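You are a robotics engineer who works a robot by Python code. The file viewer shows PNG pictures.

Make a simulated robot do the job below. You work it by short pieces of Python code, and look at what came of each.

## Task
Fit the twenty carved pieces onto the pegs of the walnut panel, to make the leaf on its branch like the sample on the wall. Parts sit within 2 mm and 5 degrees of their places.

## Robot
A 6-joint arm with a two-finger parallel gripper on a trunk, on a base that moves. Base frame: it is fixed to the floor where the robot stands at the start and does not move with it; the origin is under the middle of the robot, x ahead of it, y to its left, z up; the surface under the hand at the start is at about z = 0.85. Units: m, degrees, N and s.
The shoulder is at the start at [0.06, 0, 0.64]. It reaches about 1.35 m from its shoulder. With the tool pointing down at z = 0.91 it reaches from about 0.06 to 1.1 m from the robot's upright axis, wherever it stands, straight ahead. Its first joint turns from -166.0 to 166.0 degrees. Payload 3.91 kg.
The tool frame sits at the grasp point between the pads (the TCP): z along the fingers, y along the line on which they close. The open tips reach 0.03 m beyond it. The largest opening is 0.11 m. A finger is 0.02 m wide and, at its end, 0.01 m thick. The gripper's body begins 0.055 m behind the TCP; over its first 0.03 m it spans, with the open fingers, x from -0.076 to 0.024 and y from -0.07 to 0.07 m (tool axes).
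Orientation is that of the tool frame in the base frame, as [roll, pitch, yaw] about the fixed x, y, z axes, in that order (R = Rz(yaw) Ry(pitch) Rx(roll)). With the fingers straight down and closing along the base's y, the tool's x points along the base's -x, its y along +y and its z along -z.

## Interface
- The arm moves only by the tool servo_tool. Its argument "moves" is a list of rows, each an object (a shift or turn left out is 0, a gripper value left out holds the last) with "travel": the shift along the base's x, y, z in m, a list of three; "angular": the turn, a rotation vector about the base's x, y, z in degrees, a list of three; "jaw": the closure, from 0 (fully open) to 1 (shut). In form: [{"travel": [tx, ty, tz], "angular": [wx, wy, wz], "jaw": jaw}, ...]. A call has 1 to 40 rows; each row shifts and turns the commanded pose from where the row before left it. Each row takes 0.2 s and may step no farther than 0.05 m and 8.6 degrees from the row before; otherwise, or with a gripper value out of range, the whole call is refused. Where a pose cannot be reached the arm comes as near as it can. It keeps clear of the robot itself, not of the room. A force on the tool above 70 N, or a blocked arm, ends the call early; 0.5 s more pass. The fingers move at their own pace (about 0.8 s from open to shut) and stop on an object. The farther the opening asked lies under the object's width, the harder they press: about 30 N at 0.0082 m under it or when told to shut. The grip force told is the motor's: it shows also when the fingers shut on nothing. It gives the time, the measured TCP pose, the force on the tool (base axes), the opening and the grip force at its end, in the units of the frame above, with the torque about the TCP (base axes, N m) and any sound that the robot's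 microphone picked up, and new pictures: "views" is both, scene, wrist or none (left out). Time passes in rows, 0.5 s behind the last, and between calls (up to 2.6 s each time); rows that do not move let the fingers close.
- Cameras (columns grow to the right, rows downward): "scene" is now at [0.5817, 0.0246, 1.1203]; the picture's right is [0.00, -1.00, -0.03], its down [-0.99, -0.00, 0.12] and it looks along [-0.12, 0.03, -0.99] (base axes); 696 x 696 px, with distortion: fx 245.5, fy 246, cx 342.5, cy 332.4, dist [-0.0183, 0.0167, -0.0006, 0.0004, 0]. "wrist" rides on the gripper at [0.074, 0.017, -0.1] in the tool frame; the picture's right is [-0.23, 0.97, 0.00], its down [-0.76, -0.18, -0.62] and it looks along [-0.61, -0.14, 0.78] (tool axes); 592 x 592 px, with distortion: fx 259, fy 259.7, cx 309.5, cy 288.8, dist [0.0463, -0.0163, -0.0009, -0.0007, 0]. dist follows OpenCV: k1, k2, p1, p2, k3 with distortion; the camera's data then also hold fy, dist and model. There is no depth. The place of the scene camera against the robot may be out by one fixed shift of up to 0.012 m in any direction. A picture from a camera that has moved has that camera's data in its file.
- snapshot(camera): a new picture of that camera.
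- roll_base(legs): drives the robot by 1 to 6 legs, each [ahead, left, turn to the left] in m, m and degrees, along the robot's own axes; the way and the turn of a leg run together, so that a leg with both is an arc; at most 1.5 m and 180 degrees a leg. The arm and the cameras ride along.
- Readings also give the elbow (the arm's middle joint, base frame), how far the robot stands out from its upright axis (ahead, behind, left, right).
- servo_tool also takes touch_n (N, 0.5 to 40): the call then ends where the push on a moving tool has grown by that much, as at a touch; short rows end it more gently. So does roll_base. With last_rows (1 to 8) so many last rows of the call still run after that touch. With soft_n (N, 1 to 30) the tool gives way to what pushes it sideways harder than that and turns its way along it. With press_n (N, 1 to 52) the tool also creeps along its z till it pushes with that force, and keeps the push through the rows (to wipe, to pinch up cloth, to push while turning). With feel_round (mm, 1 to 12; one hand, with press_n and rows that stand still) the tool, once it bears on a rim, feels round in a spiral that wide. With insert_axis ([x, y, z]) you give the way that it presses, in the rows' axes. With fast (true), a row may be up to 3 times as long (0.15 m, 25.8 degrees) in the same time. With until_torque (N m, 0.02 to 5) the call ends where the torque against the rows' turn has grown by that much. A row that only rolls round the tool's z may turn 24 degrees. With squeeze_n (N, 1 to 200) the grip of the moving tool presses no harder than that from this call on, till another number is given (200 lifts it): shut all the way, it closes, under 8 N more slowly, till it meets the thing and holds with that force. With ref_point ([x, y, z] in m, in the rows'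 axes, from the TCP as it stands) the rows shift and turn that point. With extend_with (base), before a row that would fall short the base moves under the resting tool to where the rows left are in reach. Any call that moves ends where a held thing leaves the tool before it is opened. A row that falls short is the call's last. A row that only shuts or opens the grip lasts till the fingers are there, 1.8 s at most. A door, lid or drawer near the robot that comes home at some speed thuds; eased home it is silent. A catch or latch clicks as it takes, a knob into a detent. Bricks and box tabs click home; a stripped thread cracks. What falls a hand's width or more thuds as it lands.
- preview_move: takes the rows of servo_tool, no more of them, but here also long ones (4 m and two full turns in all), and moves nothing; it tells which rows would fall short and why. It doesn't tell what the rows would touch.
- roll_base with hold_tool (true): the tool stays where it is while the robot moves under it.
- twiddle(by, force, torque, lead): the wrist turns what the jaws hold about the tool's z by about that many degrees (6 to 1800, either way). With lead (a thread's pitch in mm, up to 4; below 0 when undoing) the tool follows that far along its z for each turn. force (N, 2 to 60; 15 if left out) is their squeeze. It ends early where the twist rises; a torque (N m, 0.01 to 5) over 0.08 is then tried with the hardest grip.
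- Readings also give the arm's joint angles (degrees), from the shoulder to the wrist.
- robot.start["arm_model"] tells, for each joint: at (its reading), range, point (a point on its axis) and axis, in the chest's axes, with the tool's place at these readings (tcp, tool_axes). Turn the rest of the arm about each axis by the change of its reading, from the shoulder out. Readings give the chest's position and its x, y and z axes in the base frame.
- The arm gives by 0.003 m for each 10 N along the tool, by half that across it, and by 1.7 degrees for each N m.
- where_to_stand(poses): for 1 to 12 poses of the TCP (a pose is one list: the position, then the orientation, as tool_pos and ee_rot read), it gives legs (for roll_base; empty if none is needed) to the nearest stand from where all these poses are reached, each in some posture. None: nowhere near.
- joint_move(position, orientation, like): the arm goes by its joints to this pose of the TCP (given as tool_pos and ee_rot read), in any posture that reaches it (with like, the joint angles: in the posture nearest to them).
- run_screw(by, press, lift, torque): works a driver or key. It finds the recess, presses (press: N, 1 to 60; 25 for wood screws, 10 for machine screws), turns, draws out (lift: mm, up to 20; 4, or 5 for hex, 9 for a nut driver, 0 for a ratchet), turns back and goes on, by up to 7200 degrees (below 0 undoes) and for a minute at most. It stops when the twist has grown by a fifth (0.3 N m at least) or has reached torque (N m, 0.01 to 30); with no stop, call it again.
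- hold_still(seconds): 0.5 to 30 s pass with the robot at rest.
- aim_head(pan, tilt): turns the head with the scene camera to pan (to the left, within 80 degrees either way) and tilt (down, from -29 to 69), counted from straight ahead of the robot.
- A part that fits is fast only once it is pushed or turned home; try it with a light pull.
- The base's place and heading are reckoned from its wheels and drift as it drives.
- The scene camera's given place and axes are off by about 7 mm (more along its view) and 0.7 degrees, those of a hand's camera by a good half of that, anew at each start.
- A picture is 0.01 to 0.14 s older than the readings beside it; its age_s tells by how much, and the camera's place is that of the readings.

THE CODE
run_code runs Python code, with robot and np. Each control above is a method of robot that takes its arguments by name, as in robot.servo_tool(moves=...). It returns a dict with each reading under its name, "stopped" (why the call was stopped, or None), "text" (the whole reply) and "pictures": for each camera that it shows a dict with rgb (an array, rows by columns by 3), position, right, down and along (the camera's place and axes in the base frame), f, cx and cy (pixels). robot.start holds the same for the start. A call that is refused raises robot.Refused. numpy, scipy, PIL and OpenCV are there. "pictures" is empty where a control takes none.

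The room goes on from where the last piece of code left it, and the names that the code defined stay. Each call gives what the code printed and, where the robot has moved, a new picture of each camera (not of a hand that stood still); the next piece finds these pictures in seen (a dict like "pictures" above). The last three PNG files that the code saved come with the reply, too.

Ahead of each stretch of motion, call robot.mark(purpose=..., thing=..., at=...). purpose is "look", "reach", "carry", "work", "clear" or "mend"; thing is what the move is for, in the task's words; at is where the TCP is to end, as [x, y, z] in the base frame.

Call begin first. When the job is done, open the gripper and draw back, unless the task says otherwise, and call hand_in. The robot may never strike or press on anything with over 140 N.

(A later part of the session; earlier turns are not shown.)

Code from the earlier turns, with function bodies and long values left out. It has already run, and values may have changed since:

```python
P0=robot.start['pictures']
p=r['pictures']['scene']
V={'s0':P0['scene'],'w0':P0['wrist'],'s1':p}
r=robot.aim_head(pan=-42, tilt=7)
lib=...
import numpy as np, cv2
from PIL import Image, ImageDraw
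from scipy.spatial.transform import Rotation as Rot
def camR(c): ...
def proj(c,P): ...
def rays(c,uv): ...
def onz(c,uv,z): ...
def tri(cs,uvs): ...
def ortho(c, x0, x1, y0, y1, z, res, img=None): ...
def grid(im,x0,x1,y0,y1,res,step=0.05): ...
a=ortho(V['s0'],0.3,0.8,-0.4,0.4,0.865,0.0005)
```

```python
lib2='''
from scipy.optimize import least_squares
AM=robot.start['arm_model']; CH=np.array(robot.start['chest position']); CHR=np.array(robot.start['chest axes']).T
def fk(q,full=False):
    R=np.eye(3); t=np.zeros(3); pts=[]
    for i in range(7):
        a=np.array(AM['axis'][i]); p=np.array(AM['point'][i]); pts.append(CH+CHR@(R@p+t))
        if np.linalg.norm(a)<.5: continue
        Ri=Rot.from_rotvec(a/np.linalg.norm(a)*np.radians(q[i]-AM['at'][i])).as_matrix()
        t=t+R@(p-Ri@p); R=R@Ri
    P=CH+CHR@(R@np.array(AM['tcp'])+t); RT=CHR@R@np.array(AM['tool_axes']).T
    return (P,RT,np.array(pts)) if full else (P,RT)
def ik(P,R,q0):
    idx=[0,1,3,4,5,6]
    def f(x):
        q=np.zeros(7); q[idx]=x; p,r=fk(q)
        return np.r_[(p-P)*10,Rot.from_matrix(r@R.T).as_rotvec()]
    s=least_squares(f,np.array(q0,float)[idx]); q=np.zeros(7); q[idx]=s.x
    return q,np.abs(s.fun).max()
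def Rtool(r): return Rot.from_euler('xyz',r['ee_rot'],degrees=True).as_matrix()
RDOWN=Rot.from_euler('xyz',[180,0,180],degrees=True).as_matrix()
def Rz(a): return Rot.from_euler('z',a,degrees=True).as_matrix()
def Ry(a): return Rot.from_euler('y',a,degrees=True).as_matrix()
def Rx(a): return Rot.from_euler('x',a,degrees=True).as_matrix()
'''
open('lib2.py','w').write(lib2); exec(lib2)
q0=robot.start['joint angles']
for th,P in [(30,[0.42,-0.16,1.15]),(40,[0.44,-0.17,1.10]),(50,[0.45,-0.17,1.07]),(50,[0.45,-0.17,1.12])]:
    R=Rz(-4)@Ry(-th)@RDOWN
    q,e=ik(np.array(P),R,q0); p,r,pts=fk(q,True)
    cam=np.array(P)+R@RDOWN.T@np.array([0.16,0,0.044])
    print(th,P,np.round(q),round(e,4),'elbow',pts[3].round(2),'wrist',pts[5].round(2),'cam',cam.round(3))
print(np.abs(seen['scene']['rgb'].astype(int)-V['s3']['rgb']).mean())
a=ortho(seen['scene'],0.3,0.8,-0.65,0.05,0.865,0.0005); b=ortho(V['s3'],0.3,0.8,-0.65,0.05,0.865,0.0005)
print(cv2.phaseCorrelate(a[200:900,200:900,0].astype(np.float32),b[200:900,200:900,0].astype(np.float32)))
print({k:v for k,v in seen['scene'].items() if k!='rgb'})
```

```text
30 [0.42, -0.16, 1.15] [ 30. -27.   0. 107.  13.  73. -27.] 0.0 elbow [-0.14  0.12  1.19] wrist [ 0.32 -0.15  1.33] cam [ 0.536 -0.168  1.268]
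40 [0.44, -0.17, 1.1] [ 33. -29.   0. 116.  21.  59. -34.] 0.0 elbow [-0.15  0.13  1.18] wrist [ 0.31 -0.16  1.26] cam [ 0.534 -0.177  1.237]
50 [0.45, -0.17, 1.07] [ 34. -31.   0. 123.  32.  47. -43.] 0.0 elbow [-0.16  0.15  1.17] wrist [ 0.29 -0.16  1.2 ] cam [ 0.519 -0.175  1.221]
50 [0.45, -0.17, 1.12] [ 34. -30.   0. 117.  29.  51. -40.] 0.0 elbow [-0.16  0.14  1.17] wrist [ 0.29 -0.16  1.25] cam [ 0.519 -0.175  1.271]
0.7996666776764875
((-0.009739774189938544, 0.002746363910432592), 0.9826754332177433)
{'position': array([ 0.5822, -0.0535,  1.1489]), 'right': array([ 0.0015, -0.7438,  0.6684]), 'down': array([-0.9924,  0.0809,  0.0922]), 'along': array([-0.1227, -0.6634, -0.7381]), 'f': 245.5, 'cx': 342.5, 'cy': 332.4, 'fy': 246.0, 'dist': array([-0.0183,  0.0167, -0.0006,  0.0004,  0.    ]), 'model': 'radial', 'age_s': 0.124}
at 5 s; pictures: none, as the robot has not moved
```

```python
lib3='''
from scipy.spatial.transform import Slerp
S={'r':None,'P':np.array(robot.start['tool_pos'],float),'R':Rtool(robot.start),'log':[]}
def upd(r):
    S['r']=r; S['log'].append({k:v for k,v in r.items() if k not in('pictures','text')}); return r
def cur():
    r=S['r']; return np.array(r['tool_pos'],float),Rtool(r)
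def mkrows(P0,R0,wps,vmax=0.04,wmax=7.5,blend=0.03,jaw=None,ease=True):
    # wps: list of (P,R[,jaw]); a smoothed path, sampled with ease in and out
    Ps=[np.array(P0,float)]+[np.array(w[0],float) for w in wps]; Rs=[R0]+[w[1] for w in wps]
    n=len(wps); dP=[];dR=[];dJ=[];dl=[]
    for i in range(n):
        rv=Rot.from_matrix(Rs[i+1]@Rs[i].T).as_rotvec()
        L=max(np.linalg.norm(Ps[i+1]-Ps[i])/vmax,np.degrees(np.linalg.norm(rv))/wmax,1e-6); m=max(int(L*20),2)
        for k in range(1,m+1):
            dP.append(Ps[i]+(Ps[i+1]-Ps[i])*k/m); dR.append(Rot.from_rotvec(rv*k/m).as_matrix()@Rs[i]); dl.append(L/m)
            dJ.append(wps[i][2] if len(wps[i])>2 else jaw)
    s=np.r_[0,np.cumsum(dl)]; dP=np.array([Ps[0]]+dP); dR=[R0]+dR; dJ=[dJ[0]]+dJ; T=s[-1]
    if ease and T>1.5:
        N=int(np.ceil(T+1.0)); w=np.ones(N); w[0]=w[-1]=0.5
        while w.max()*T/w.sum()>1.0+1e-9:
            N+=1; w=np.ones(N); w[0]=w[-1]=0.5
    else:
        N=max(int(np.ceil(T)),1); w=np.ones(N)
    ss=np.cumsum(w)/w.sum()*T
    sl=Slerp(s,Rot.from_matrix(np.array(dR)))
    rows=[]; p=Ps[0]; R=R0
    for t in ss:
        t=min(t,T); pn=np.array([np.interp(t,s,dP[:,k]) for k in range(3)]); Rn=sl(t).as_matrix()
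        row={'travel':[float(v) for v in pn-p],'angular':[float(v) for v in np.degrees(Rot.from_matrix(Rn@R.T).as_rotvec())]}
        j=dJ[min(np.searchsorted(s,t),len(dJ)-1)]
        if j is not None: row['jaw']=float(j)
        rows.append(row); p=pn; R=Rn
    return rows
def go(wps,vmax=0.04,wmax=7.5,jaw=None,views='none',frm=None,tail=0,**kw):
    P0,R0=frm if frm is not None else (S['P'],S['R'])
    rows=mkrows(P0,R0,wps,vmax,wmax,jaw=jaw)+[{'travel':[0,0,0]}]*tail
    while len(rows)>40:
        r=upd(robot.servo_tool(moves=rows[:30],**kw)); rows=rows[30:]
        if r['stopped']: print('STOP',r['stopped']); S['P'],S['R']=cur(); return r
    if views!='none': kw['views']=views
    r=upd(robot.servo_tool(moves=rows,**kw))
    if r['stopped']:
        print('stopped:',r['stopped']); S['P'],S['R']=cur()
    else: S['P'],S['R']=np.array(wps[-1][0],float),wps[-1][1]
    return r
def rep(r=None):
    r=r or S['r']; print('t',r['clock'],'pos',r['tool_pos'],'rot',r['ee_rot'],'F',r['contact_force'],'T',r['wrist_torque'],'w',r['grip_width'],'g',r['grasp_force'],'stop',r['stopped'])
def snap(cam):
    r=robot.snapshot(camera=cam); c=dict(r['pictures'][cam]); rr=S['r']
    c['tcp']=np.array(rr['tool_pos'],float); c['Rt']=Rtool(rr); c['head']=rr['head pan, tilt']; c['cam']=cam; c['w']=rr['grip_width']
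    return c
'''
open('lib3.py','w').write(lib3); exec(lib3)
for k,h in [('s0',[1.5,7.1]),('s1',[0,-28.6]),('s2',[41.9,7.0]),('s3',[-41.9,7.0]),('w0',None)]:
    V[k]=dict(V[k]); V[k].update(tcp=np.array([0.4859,0.0227,1.1033]),Rt=RDOWN,head=h,cam='scene' if k[0]=='s' else 'wrist')
Pv=[0.44,-0.16,1.08]; Rv=Rz(-4)@Ry(-48)@RDOWN
rows=mkrows(S['P'],S['R'],[(Pv,Rv)])
print(robot.preview_move(moves=rows)['text'])
robot.mark(purpose="look", thing="sample on the wall", at=Pv)
r=go([(Pv,Rv)]); print(r['text'])
c=snap('scene'); print({k:v for k,v in c.items() if k!='rgb'})
```

```text
every row is in reach
clock: 7.3
tool_pos: [0.4396, -0.1596, 1.0792]
ee_rot: [-179.8, 48.1, 176.0]
contact_force: [0.2, -0.6, 0.3]
wrist_torque: [-0.01, 0.0, -0.05]
grip_width: 0.1099
grasp_force: 0.1
joint angles: [33.5, -31.9, 0.0, 121.5, 28.6, 49.9, -40.0]
elbow: [-0.1683, 0.1485, 1.167]
joints allow a turn about the tool's z of: [210.0, -130.0]
robot x, y, heading: [-0.0005, 0.0009, 0.0]
stands out: [0.484, 0.305, 0.305, 0.305]
chest position: [0.061, 0.0002, 0.6389]
chest axes: [[1.0, -0.0001, -0.0006], [0.0001, 1.0, -0.0003], [0.0006, 0.0003, 1.0]]
head pan, tilt: [-41.9, 7.0]
{'position': array([ 0.4646, -0.238 ,  1.1829]), 'right': array([-0.5492, -0.7064,  0.4466]), 'down': array([-0.7223,  0.1323, -0.6788]), 'along': array([ 0.4204, -0.6953, -0.5829]), 'f': 245.5, 'cx': 342.5, 'cy': 332.4, 'fy': 246.0, 'dist': array([-0.0183,  0.0167, -0.0006,  0.0004,  0.    ]), 'model': 'radial', 'age_s': 0.12, 'tcp': array([ 0.4396, -0.1596,  1.0792]), 'Rt': array([[-0.66620575,  0.07234785,  0.74225042],
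       [ 0.04658564,  0.99737674, -0.05540238],
       [-0.74431155, -0.00233117, -0.66782849]]), 'head': [-41.9, 7.0], 'cam': 'scene', 'w': 0.1099}
at 7 s; pictures: scene, wrist
```

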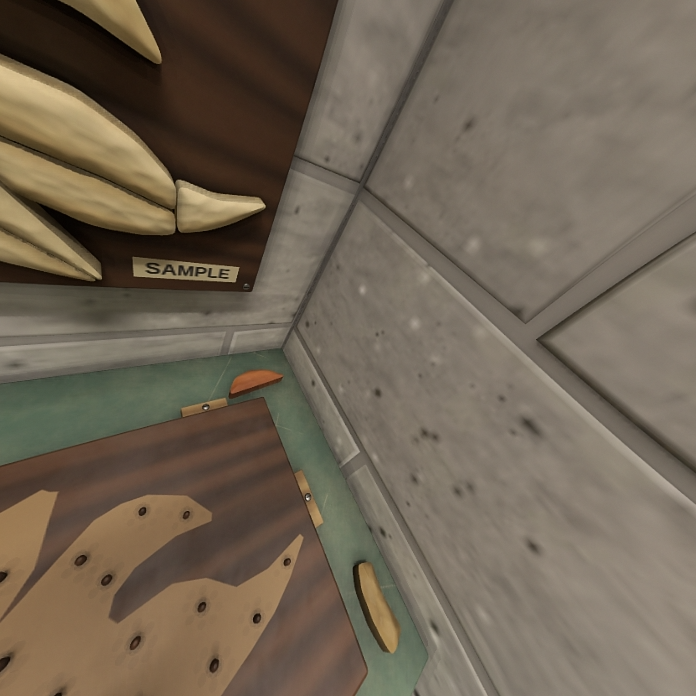

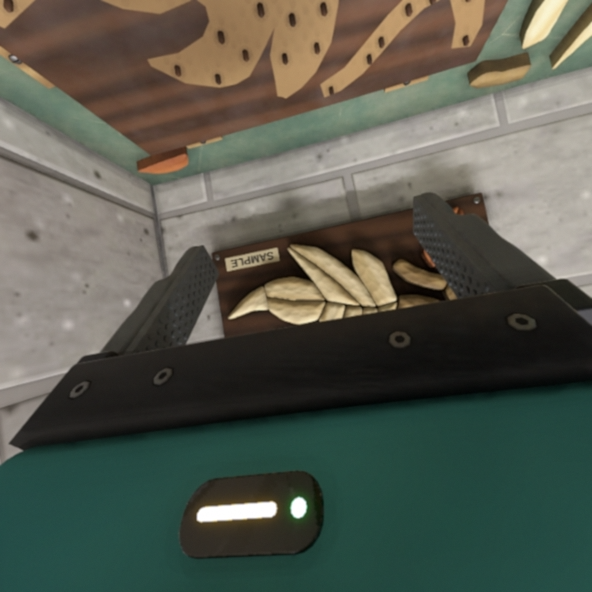

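```python
V['s4']=c; V['w4']=snap('wrist')
r=upd(robot.aim_head(pan=0, tilt=-29)); print(r['stands out'],r['head pan, tilt'])
V['s5']=snap('scene'); print(V['s5']['position'])
Image.fromarray(V['s5']['rgb']).resize((1392,1392),Image.LANCZOS).save('a.png')
```

```text
[0.496, 0.305, 0.305, 0.305] [0.0, -28.6]
[ 0.5126 -0.1656  1.2295]
at 9 s; pictures: scene, wrist, a.png
```

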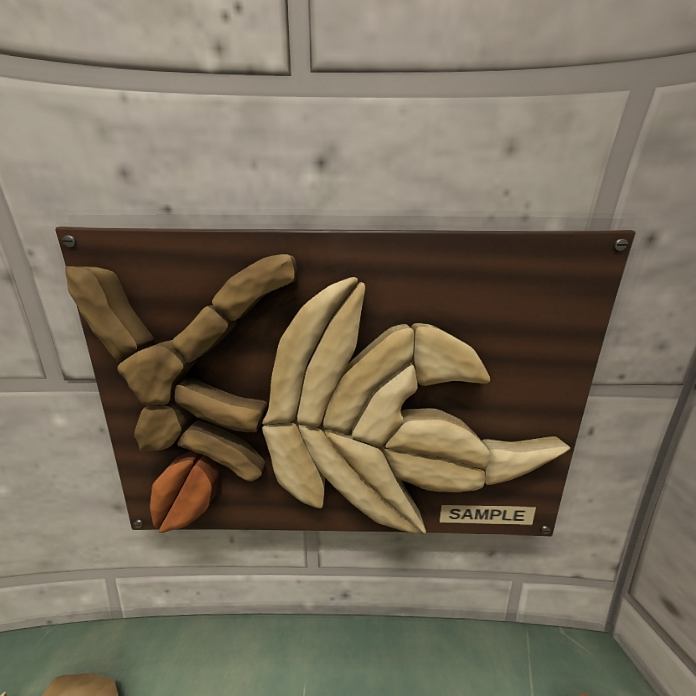

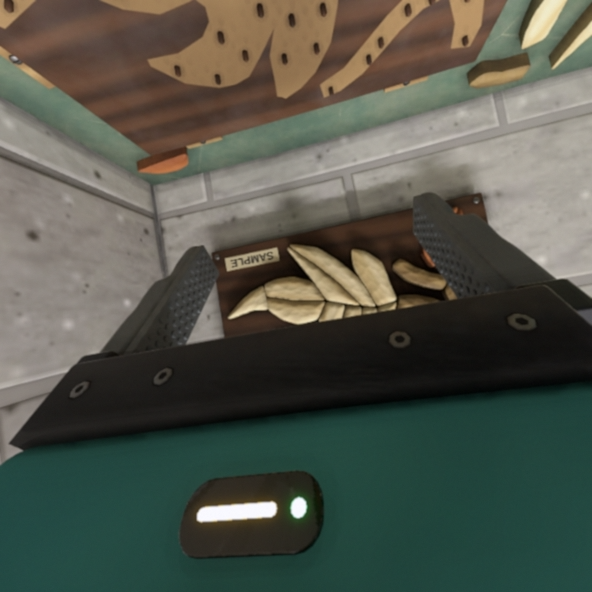

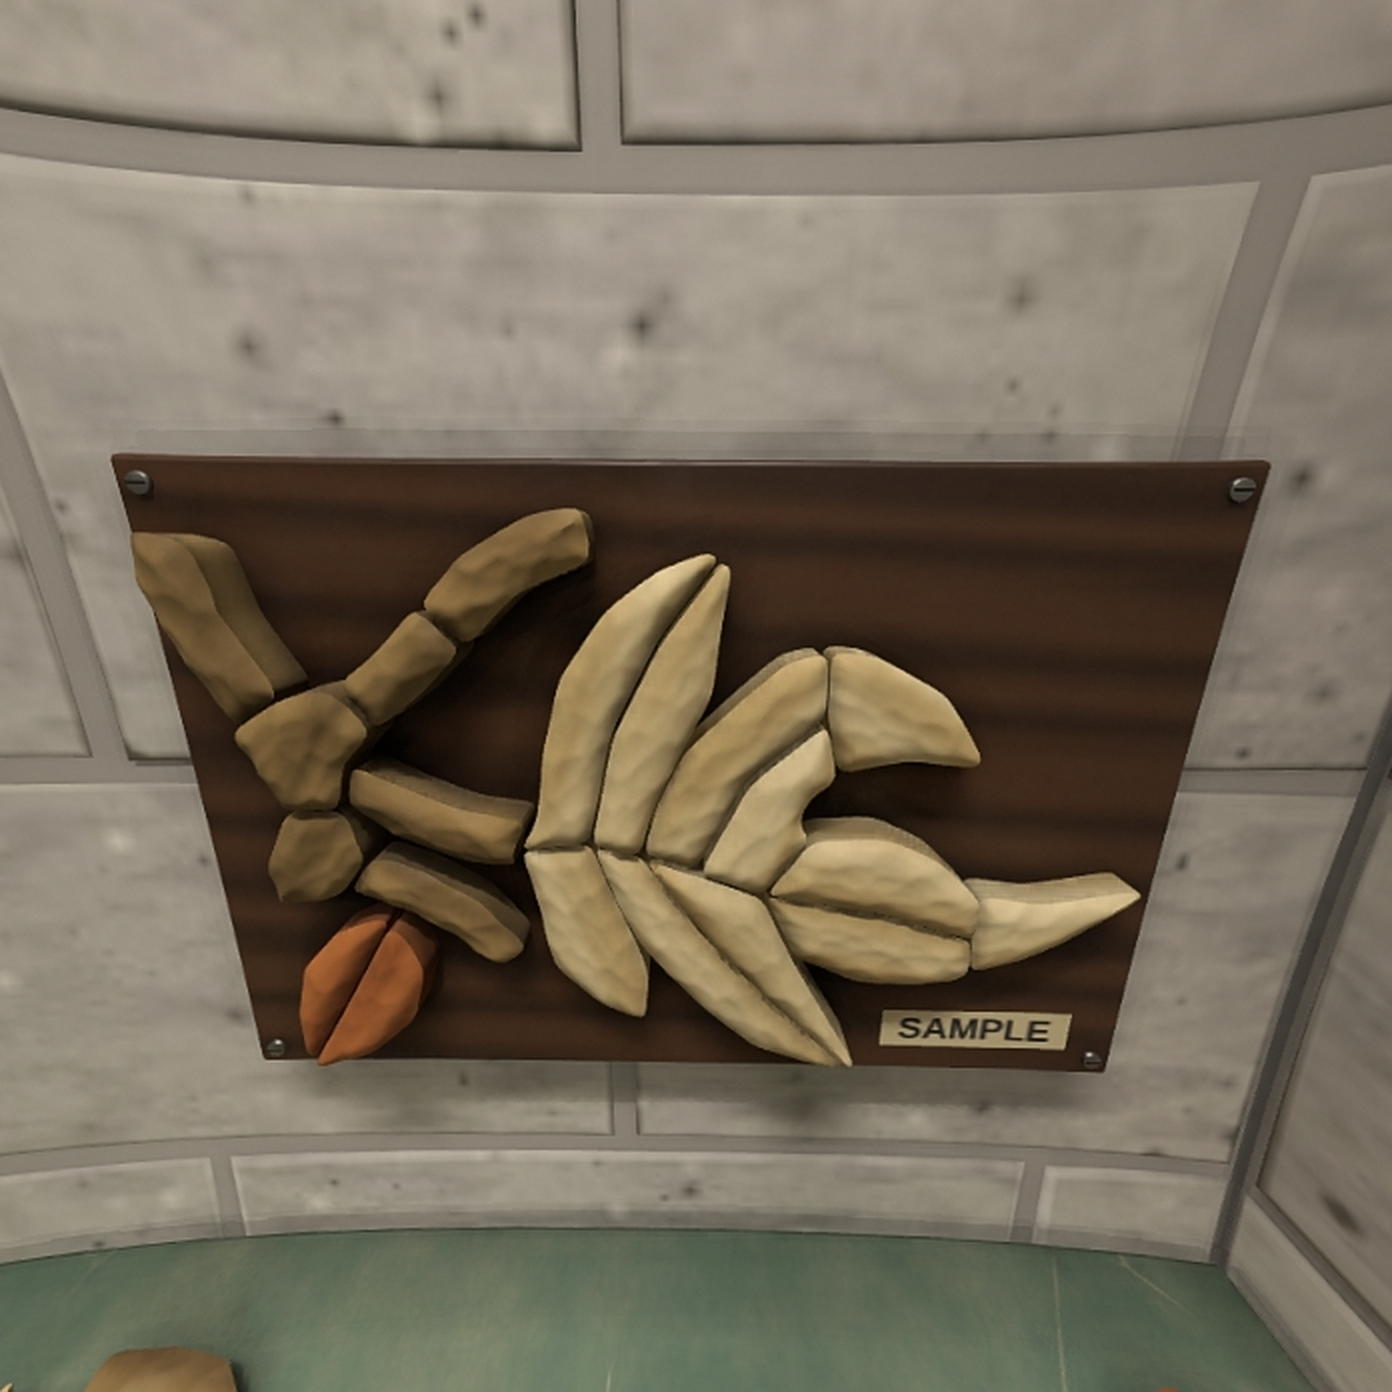

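```python
PA=[0.44,-0.20,1.02]; RA=Rz(-25)@RDOWN
robot.mark(purpose="look", thing="pegs of the walnut panel", at=PA)
r=upd(robot.aim_head(pan=0, tilt=22)); print(r['stands out'],r['head pan, tilt'],r['stopped'])
V['s6']=snap('scene')
r=go([(PA,RA)]); rep(); print(r['stands out'],r['joint angles'])
V['s7']=snap('scene'); V['w7']=snap('wrist')
for k in V:
    c=V[k]; print(k,c['head'],(c['Rt'].T@(c['position']-c['tcp'])).round(4),(c['Rt'].T@c['along']).round(4),(c['Rt'].T@c['right']).round(4))
```

```text
[0.477, 0.305, 0.305, 0.305] [0.0, 21.9] None
t 12.5 pos [0.4393, -0.2011, 1.0208] rot [179.9, -0.1, 154.8] F [-0.3, 0.5, 0.1] T [-0.01, 0.0, 0.0] w 0.1099 g 0.0 stop None
[0.557, 0.305, 0.305, 0.305] [28.0, -16.2, 0.0, 110.7, 0.1, 85.5, -2.9]
s0 [1.5, 7.1] [-0.0958  0.0019 -0.017 ] [0.1249 0.0264 0.9918] [-2.000e-04 -9.996e-01  2.660e-02]
w0 None [ 0.074   0.0162 -0.1   ] [-0.6062 -0.1414  0.7826] [-2.264e-01  9.740e-01  5.000e-04]
s1 [0, -28.6] [-0.1595 -0.0011 -0.0443] [-4.764e-01 -5.000e-04  8.792e-01] [-2.e-04 -1.e+00 -7.e-04]
s2 [41.9, 7.0] [-0.0963  0.0741 -0.0456] [0.1229 0.663  0.7384] [ 0.001  -0.7442  0.668 ]
s3 [-41.9, 7.0] [-0.0963 -0.0762 -0.0456] [ 0.1227 -0.6634  0.7381] [-0.0015 -0.7438 -0.6684]
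s4 [-41.9, 7.0] [-0.0975 -0.0766 -0.0464] [ 0.1214 -0.6617  0.7398] [ 6.000e-04 -7.453e-01 -6.668e-01]
w4 [-41.9, 7.0] [ 0.0725  0.0153 -0.0997] [-0.6068 -0.1398  0.7825] [-0.2268  0.9739 -0.0018]
s5 [0.0, -28.6] [-0.1608 -0.0015 -0.0453] [-0.4794  0.0022  0.8776] [ 4.0e-04 -1.0e+00  2.7e-03]
s6 [0.0, 21.9] [-0.0682 -0.0014 -0.0185] [0.3732 0.0028 0.9277] [ 4.0e-04 -1.0e+00  2.9e-03]
s7 [0.0, 21.9] [-0.0673  0.0001 -0.0175] [ 3.719e-01 -9.000e-04  9.283e-01] [-1.5e-03 -1.0e+00 -3.0e-04]
w7 [0.0, 21.9] [ 0.0727  0.0164 -0.099 ] [-0.6083 -0.1426  0.7808] [-0.2267  0.9739  0.0012]
at 12 s; pictures: scene, wrist
```

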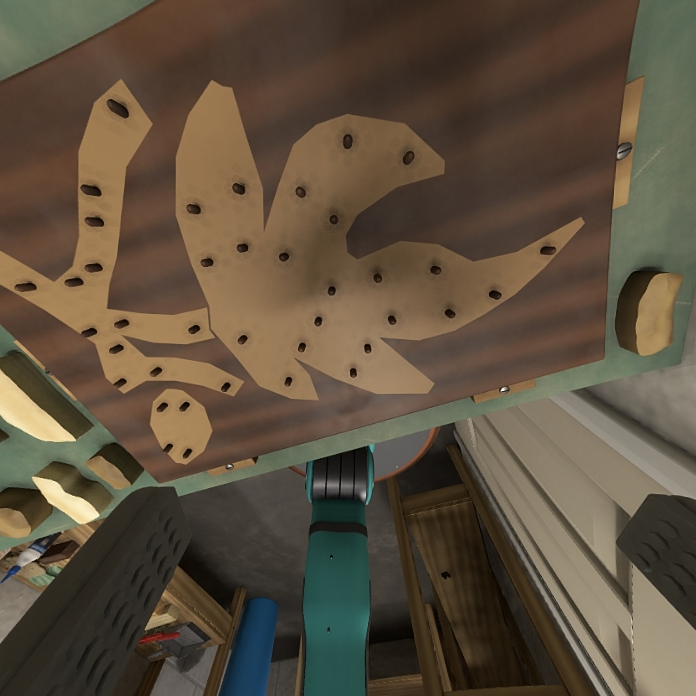

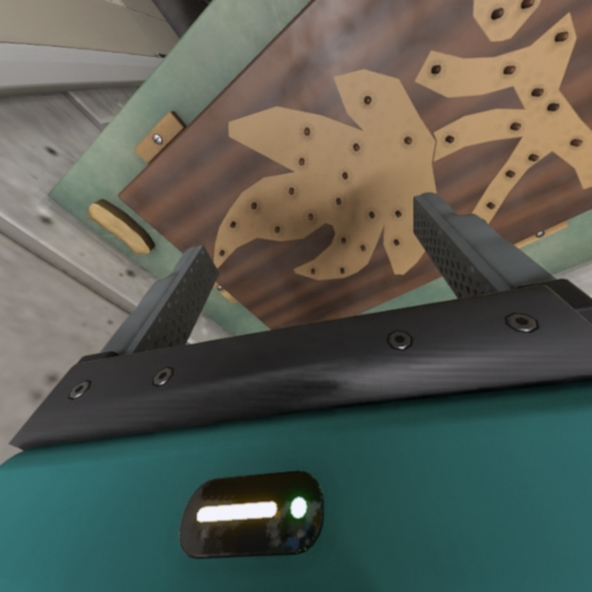

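```python
def rel(a,b):
    Ra=camR(a); return (Ra.T@(b['position']-a['position'])).round(4), np.degrees(Rot.from_matrix(Ra.T@camR(b)).as_rotvec()).round(2)
print(rel(V['w0'],V['s3']),rel(V['w4'],V['s4']))
print(rel(V['w0'],V['s1']),rel(V['w4'],V['s5']))
print(rel(V['w4'],V['s6']),rel(V['w7'],V['s7']))
PB=[0.51,-0.06,1.01]; RB=Rz(25)@RDOWN
robot.mark(purpose="look", thing="pegs of the walnut panel", at=PB)
r=go([(PB,RB)]); rep()
V['s8']=snap('scene'); V['w8']=snap('wrist'); print(rel(V['w8'],V['s8']))
PC=[0.53,0.13,1.03]; RC=Rz(50)@RDOWN
robot.mark(purpose="look", thing="carved pieces", at=PC)
r=go([(PC,RC)]); rep()
V['s9']=snap('scene'); V['w9']=snap('wrist'); print(rel(V['w9'],V['s9']))
for k in ['w8','w9']:
    c=V[k]; print(k,c['head'],(c['Rt'].T@(c['position']-c['tcp'])).round(4),(c['Rt'].T@c['along']).round(4),(c['Rt'].T@c['right']).round(4))
Image.fromarray(V['s8']['rgb']).save('a.png');Image.fromarray(V['w8']['rgb']).save('b.png')
```

```text
(array([-0.0514,  0.1123,  0.1589]), array([-50.15, -51.54, 139.56])) (array([-0.0511,  0.1127,  0.1578]), array([-50.17, -51.45, 139.64]))
(array([0.036 , 0.1464, 0.1876]), array([ 10.67, -14.76, 168.09])) (array([0.0368, 0.1471, 0.186 ]), array([ 10.77, -14.56, 168.16]))
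(array([0.0159, 0.0598, 0.1507]), array([  2.86, -84.09, 144.33])) (array([0.0159, 0.0584, 0.1511]), array([  2.89, -84.08, 144.21]))
t 14.4 pos [0.5086, -0.0601, 1.0104] rot [-179.7, -0.1, -155.1] F [-0.2, -1.0, -0.1] T [-0.01, -0.01, 0.0] w 0.1099 g 0.0 stop None
(array([0.0157, 0.0579, 0.1524]), array([  2.88, -84.09, 144.25]))
t 16.2 pos [0.5284, 0.1285, 1.0292] rot [-179.9, -0.2, -130.2] F [0.1, 0.4, 0.1] T [0.03, 0.04, 0.02] w 0.1099 g 0.2 stop None
(array([0.0156, 0.0593, 0.1513]), array([  2.94, -84.11, 144.27]))
w8 [0.0, 21.9] [ 0.0724  0.0165 -0.1018] [-0.6075 -0.1418  0.7815] [-2.264e-01  9.740e-01  6.000e-04]
w9 [0.0, 21.9] [ 0.0731  0.0161 -0.1002] [-0.6078 -0.1412  0.7814] [-2.256e-01  9.742e-01  5.000e-04]
at 16 s; pictures: scene, wrist, a.png, b.png
```

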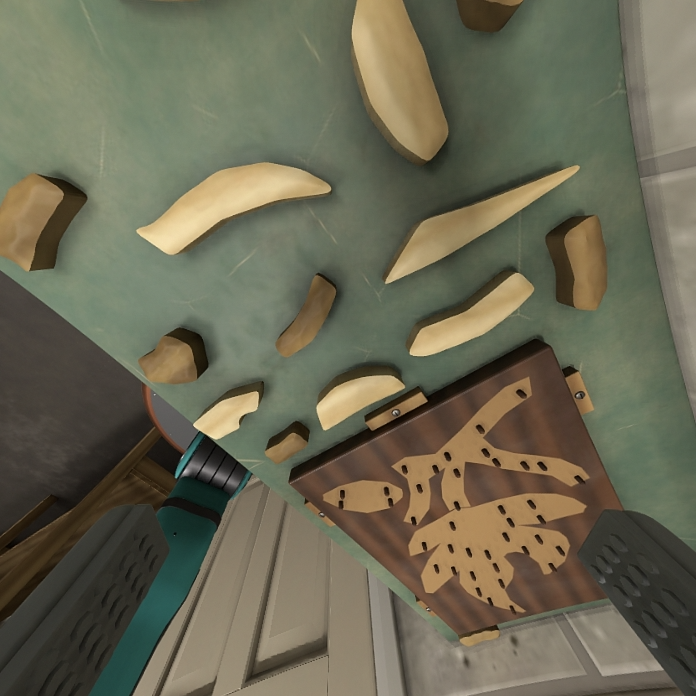

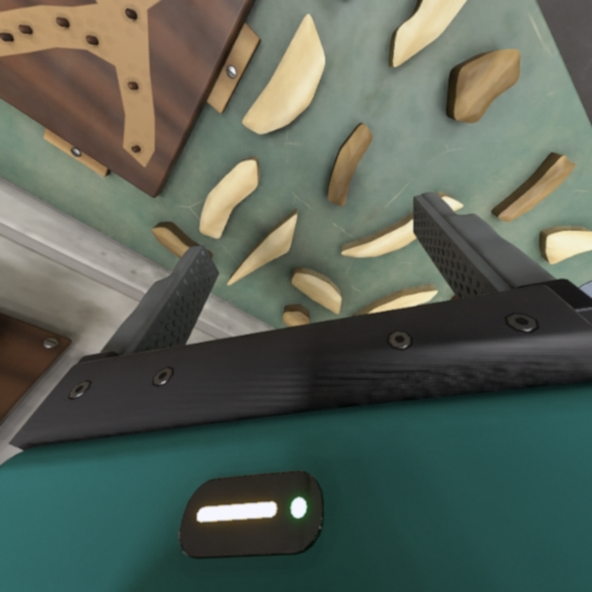

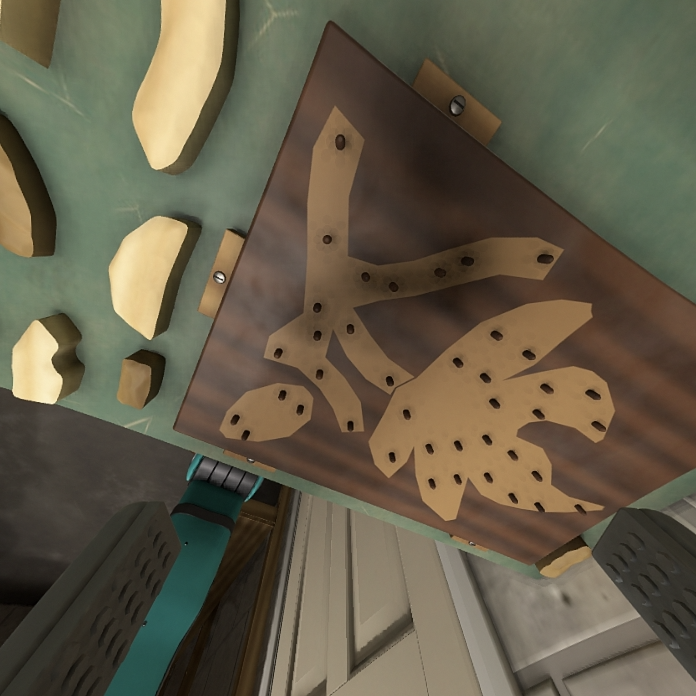

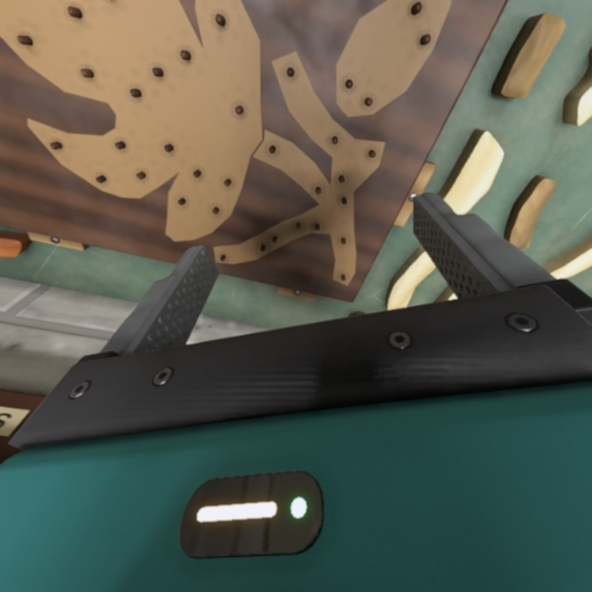

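```python
import pickle
pickle.dump(V,open('V.pkl','wb'))
from scipy import ndimage as ndi
def darkblobs(c):
    g=c['rgb'].astype(np.float32)[...,:2].mean(2)
    bg=cv2.morphologyEx(g,cv2.MORPH_CLOSE,cv2.getStructuringElement(cv2.MORPH_ELLIPSE,(19,19)))
    d=(bg-g)/np.maximum(bg,1)
    lab,n=ndi.label(d>0.42); out=[]
    for i,sl in enumerate(ndi.find_objects(lab)):
        m=lab[sl]==i+1; a=m.sum()
        if a<5 or a>420: continue
        yy,xx=np.nonzero(m); yy=yy+sl[0].start; xx=xx+sl[1].start
        if bg[yy,xx].mean()<60: continue
        if max(m.shape)>28: continue
        out.append((xx.mean(),yy.mean(),a))
    return np.array(out)
# rough peg list from the ortho of s3 (pixels at 0.5 mm, x from 0.8, y from 0.05)
pp=[(114,387),(140,482),(202,502),(242,498),(287,457),(310,431),(397,387),(162,566),(216,575),(308,628),(178,604),(137,654),(206,661),(291,732),(167,720),(203,735),(114,799),(138,824),
(408,496),(384,555),(472,501),(438,561),(538,536),(482,593),(561,580),(610,514),(667,557),(364,671),(390,765),(439,719),(492,793),(481,692),(530,762),(519,660),(584,670),(658,692),(580,736),(659,761),(723,761),(797,729)]
PEG=np.array([(0.8-v*0.0005,0.05-u*0.0005,0.865) for u,v in pp]); print(len(PEG))
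from scipy.optimize import linear_sum_assignment
from scipy.spatial import cKDTree
obs=[]
for k in ['s0','s1','s3','s4','s7','s8','s9','w0','w4','w7','w8','w9']:
    c=V[k]; B=darkblobs(c); W=onz(c,B[:,:2],0.865)[:,:2]
    uv=proj(c,PEG); vis=(uv>3).all(1)&(uv<c['rgb'].shape[0]-3).all(1)
    # search a 2D shift on the panel, then refine by an affine fit
    T=cKDTree(W); best=None
    for dx in np.arange(-0.024,0.0241,0.002):
        for dy in np.arange(-0.024,0.0241,0.002):
            d,_=T.query(PEG[vis,:2]+[dx,dy]); sc=np.minimum(d,0.006).sum()
            if best is None or sc<best[0]: best=(sc,dx,dy)
    Q=PEG[:,:2]+best[1:]
    for th in (0.006,0.005,0.004,0.003):
        d,j=T.query(Q); ok=vis&(d<th)
        A=np.linalg.lstsq(np.c_[PEG[ok,:2],np.ones(ok.sum())],W[j[ok]],rcond=None)[0]; Q=np.c_[PEG[:,:2],np.ones(40)]@A
    print(k,len(B),vis.sum(),ok.sum(),np.round(best[1:],3),d[ok].mean().round(4))
    for i in np.nonzero(ok)[0]: obs.append((k,i,B[j[i],0],B[j[i],1]))
```

```text
40
s0 100 39 39 [-0.002 -0.01 ] 0.0003
s1 38 14 14 [-0.008 -0.008] 0.0009
s3 113 40 40 [0. 0.] 0.0003
s4 63 13 12 [-0.002  0.012] 0.0007
s7 103 39 39 [0.    0.004] 0.0004
s8 97 40 38 [ 0.002 -0.008] 0.0005
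s9 90 40 37 [ 0.    -0.018] 0.0007
w0 83 40 40 [-0.002  0.01 ] 0.0004
w4 54 16 15 [-0.006  0.016] 0.0006
w7 55 38 33 [0.    0.018] 0.0004
w8 49 34 34 [0.002 0.006] 0.0004
w9 29 7 7 [-0.002 -0.004] 0.0002
at 16 s; pictures: none, as the robot has not moved
```

```python
def corr(c,cal,dv=None):
    c2=dict(c); R=camR(c); p=np.array(c['position'],float)
    if c['cam']=='scene': e=cal[:6]; sh=cal[6:9]
    else: e=cal[9:15]; sh=0
    p=p+R@e[:3]+sh; R=R@Rot.from_rotvec(e[3:]).as_matrix()
    if dv is not None: p=p+dv[:3]; R=Rot.from_rotvec(dv[3:]).as_matrix()@R
    c2['position']=p; c2['right'],c2['down'],c2['along']=R.T
    return c2
keys=sorted(set(o[0] for o in obs)); OB={k:np.array([o[1:] for o in obs if o[0]==k]) for k in keys}
sc=np.r_[[.007]*3,[.012]*3,[.008]*3,[.004]*3,[.007]*3]
def unpack(x):
    return x[:15],x[15:15+6*len(keys)].reshape(-1,6),np.c_[x[-81:-1].reshape(-1,2),np.full(40,x[-1])]
def res(x):
    cal,dv,Pg=unpack(x); out=[cal/sc,(dv/np.r_[[.0005]*3,[.001]*3]).ravel()]
    for j,k in enumerate(keys):
        o=OB[k]; out.append(((proj(corr(V[k],cal,dv[j]),Pg[o[:,0].astype(int)])-o[:,1:])/0.4).ravel())
    return np.concatenate(out)
x0=np.r_[np.zeros(15+6*len(keys)),PEG[:,:2].ravel(),0.865]
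sol=least_squares(res,x0,loss='soft_l1',x_scale=0.001)
cal,dv,Pg=unpack(sol.x)
np.set_printoptions(suppress=True,linewidth=160,precision=4)
C=np.linalg.inv(sol.jac.T@sol.jac); sd=np.sqrt(np.diag(C))
print('cal',cal*1000); print('sd',sd[:15]*1000,sd[-1]*1000); print('z',Pg[0,2])
for j,k in enumerate(keys):
    o=OB[k]; e=proj(corr(V[k],cal,dv[j]),Pg[o[:,0].astype(int)])-o[:,1:]; print(k,np.sqrt((e**2).mean()).round(2),(dv[j]*1000).round(2))
```

```text
cal [-7.1347 -1.2961  7.6657 -9.3501  1.1944 -5.4448  3.51    5.848  -0.9602  1.5441  4.9048  6.714  -4.6254 -5.9546  8.6209]
sd [0.7035 0.82   0.6229 0.9281 0.8876 1.2927 0.8458 0.9361 1.1592 0.8095 0.8881 0.8313 1.7685 1.3261 1.2514] 0.9596097959561977
z 0.8702819112730721
s0 0.16 [-0.06 -0.04  0.    0.8  -0.14  0.54]
s1 1.9 [ 0.24  0.56  0.24 -0.57  0.38 -0.78]
s3 0.14 [-0.26  0.41 -0.29  0.03  0.1   0.28]
s4 1.06 [-0.12  0.15  0.81  0.49  0.06  2.76]
s7 0.23 [ 0.38  0.03  0.1   0.04 -1.19 -0.35]
s8 0.25 [-0.73 -1.48 -0.34 -0.72  0.95 -5.63]
s9 0.23 [ 0.41 -0.42 -0.25 -0.89 -6.22  1.28]
w0 0.15 [ 0.18 -0.05  0.13  0.14 -0.27  0.62]
w4 0.71 [-0.1  -0.1   0.3  -0.21 -0.22  0.1 ]
w7 0.24 [ 0.17  0.26 -0.06  0.   -0.09  0.02]
w8 0.18 [-1.74 -0.3  -1.64 -0.26  1.02 -5.4 ]
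w9 0.15 [ 0.28  0.17  0.17  0.07 -0.36  0.09]
at 16 s; pictures: none, as the robot has not moved
```

```python
def crop(c,box,s): 
    im=Image.fromarray(c['rgb']).crop(box); return im.resize((im.width*s,im.height*s),Image.BICUBIC)
crop(V['s8'],(0,0,350,430),3).save('a.png')
crop(V['s9'],(120,130,630,480),3).save('b.png')
crop(V['s7'],(60,70,260,300),6).save('c.png')
```

```text
at 16 s; pictures: a.png, b.png, c.png
```

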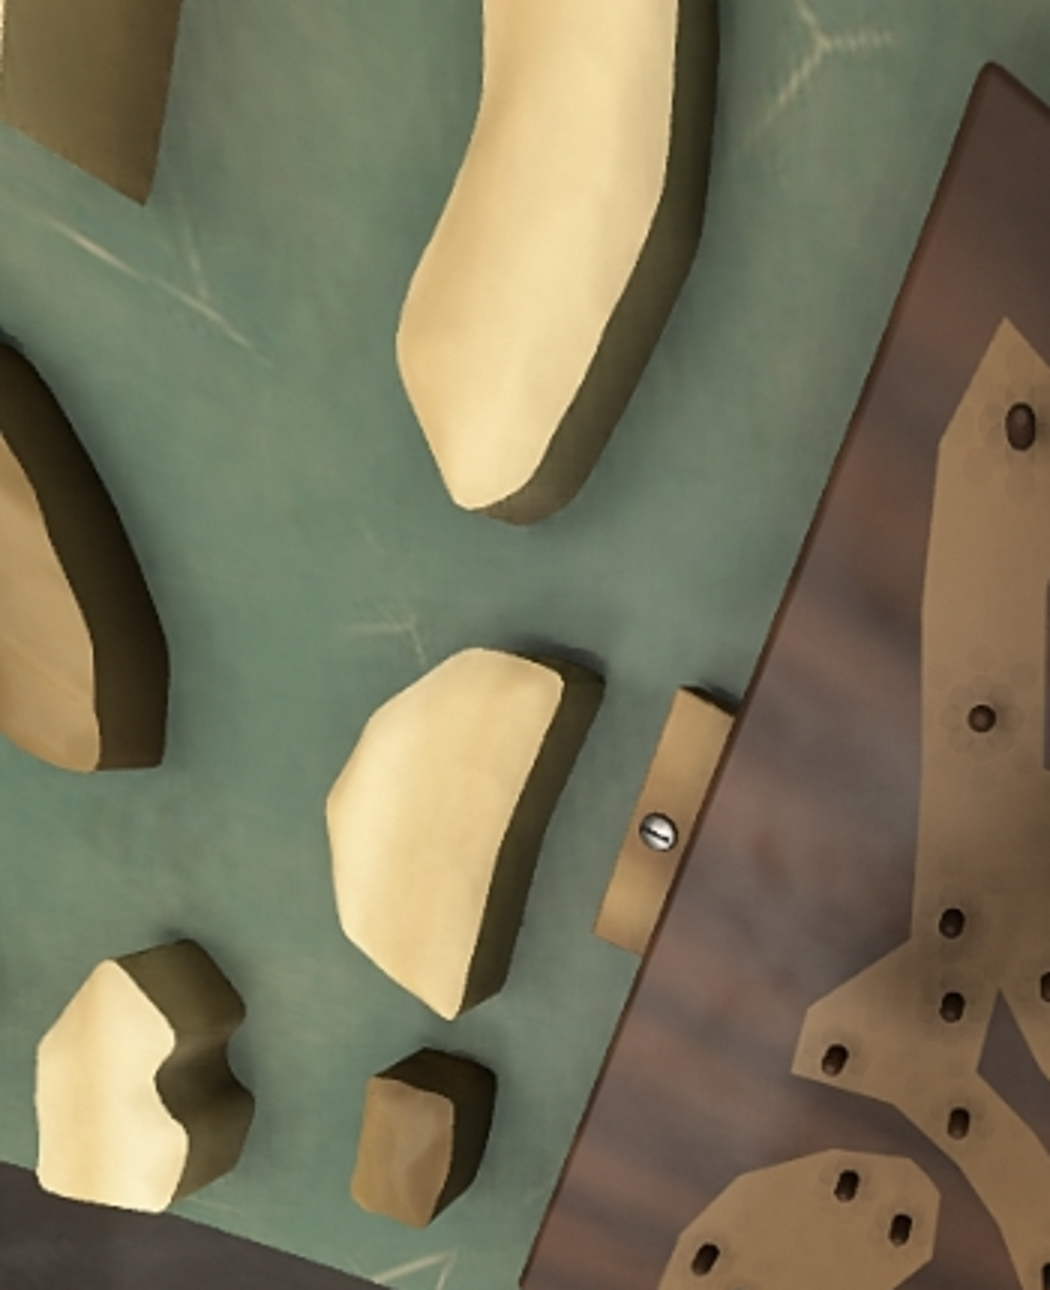

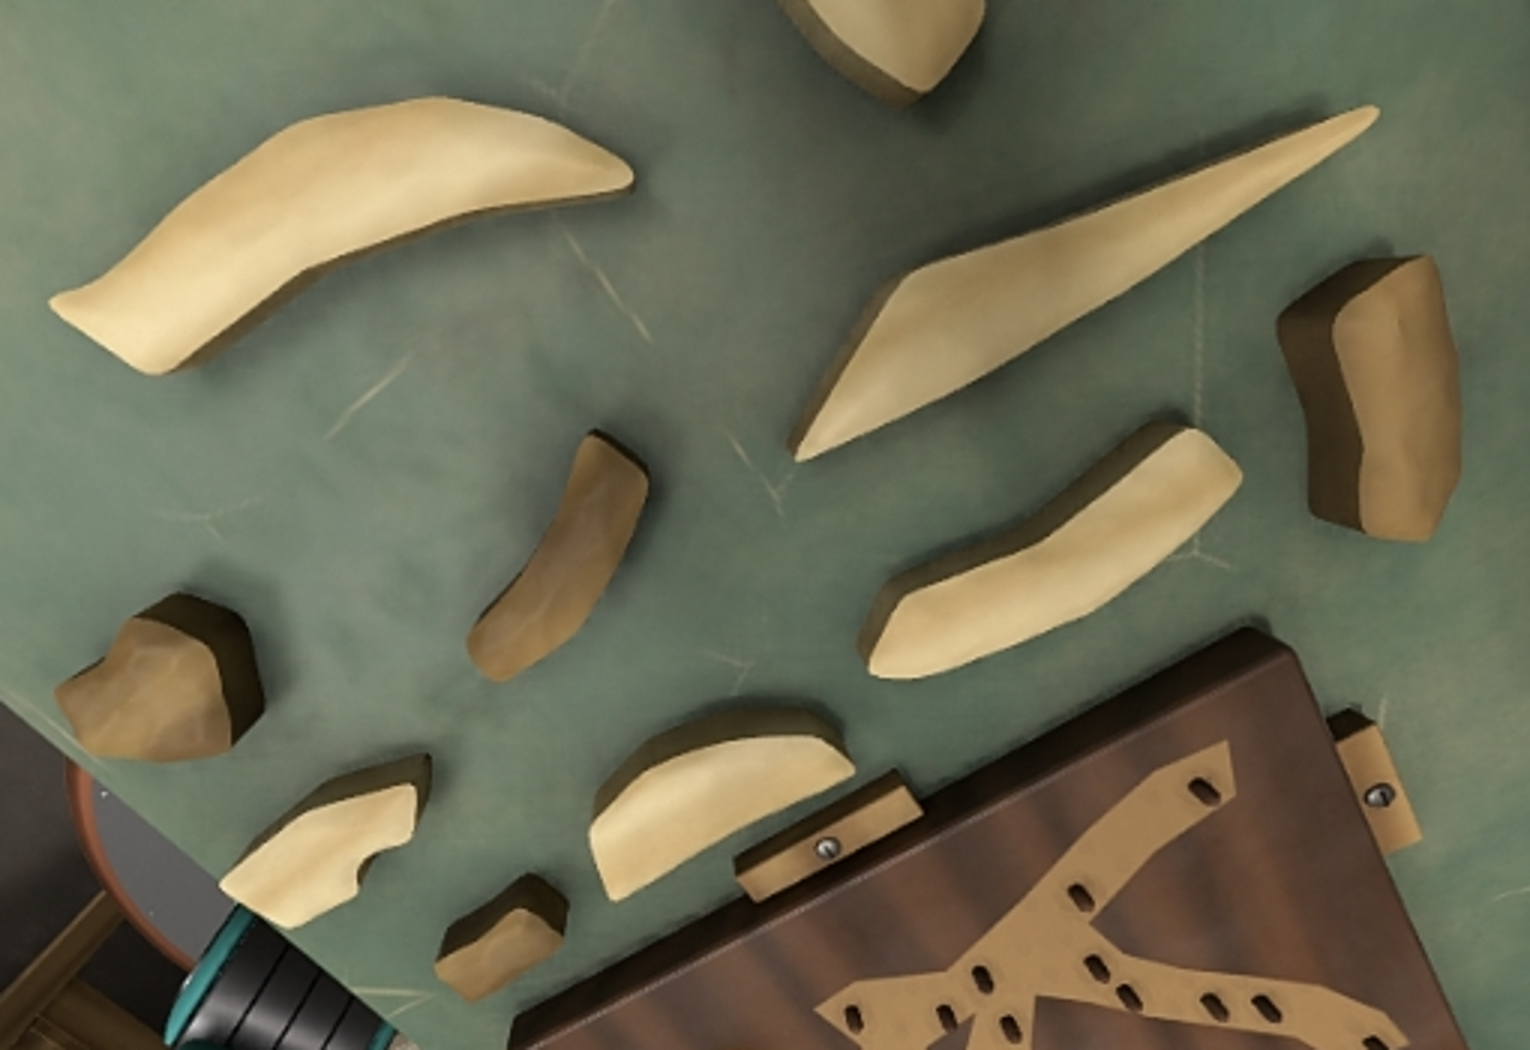

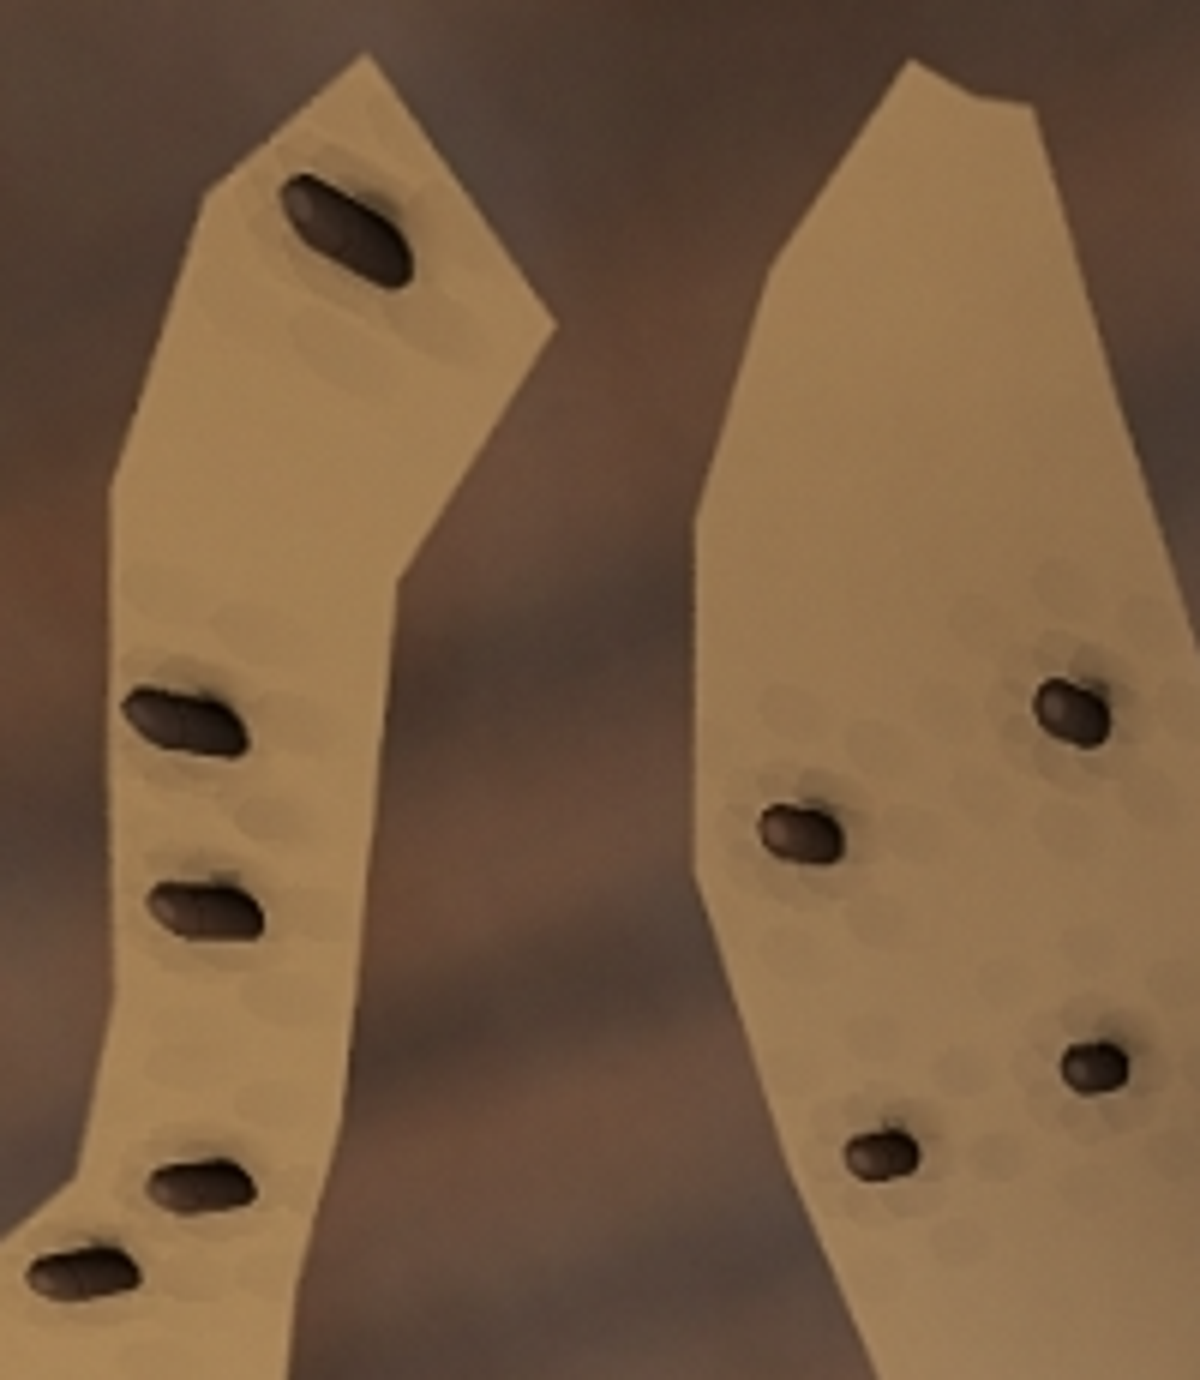

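```python
DV={k:dv[j] for j,k in enumerate(keys)}
CV={k:corr(V[k],cal,DV.get(k)) for k in V}
X0,X1,Y0,Y1,RES=0.32,0.66,-0.41,0.04,0.00025
def pale(im):
    im=im.astype(np.float32); return im[...,1]+0.3*im[...,0]-0.9*im[...,2]
for z in [0.863,0.864,0.865,0.866,0.867,0.868]:
    a=pale(ortho(CV['s3'],X0,X1,Y0,Y1,z,RES))[200:1200,200:1300]; b=pale(ortho(CV['s9'],X0,X1,Y0,Y1,z,RES))[200:1200,200:1300]
    print(z,np.corrcoef(a.ravel(),b.ravel())[0,1].round(4))
z=0.8655
ims=[ortho(CV[k],X0,X1,Y0,Y1,z,RES) for k in ['s7','s8','s3']]
M=np.median(np.array(ims),0).astype(np.uint8)
g=pale(M); print(np.percentile(g,[10,30,50,70,80,90]))
m=(g>78).astype(np.uint8); m=ndi.binary_fill_holes(m).astype(np.uint8)
cs,_=cv2.findContours(m,cv2.RETR_EXTERNAL,cv2.CHAIN_APPROX_NONE)
vis=M.copy(); polys=[]
for cc in cs:
    if cv2.contourArea(cc)<30000: continue
    ap=cv2.approxPolyDP(cc,2.0,True)[:,0,:]; polys.append(ap); print(len(ap),cv2.contourArea(cc))
    for i,p in enumerate(ap): cv2.circle(vis,tuple(int(v) for v in p),3,(0,255,255),1); cv2.putText(vis,str(i),(int(p[0])+5,int(p[1])-5),0,0.45,(255,255,255),1)
Image.fromarray(vis).save('a.png')
```

```text
0.863 0.6861
0.864 0.7328
0.865 0.7877
0.866 0.842
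0.867 0.8778
0.868 0.8775
[ 0.  42.9 51.9 65.3 84.9 95.6]
22 48756.0
105 61278.0
113 411446.0
at 16 s; pictures: a.png
```

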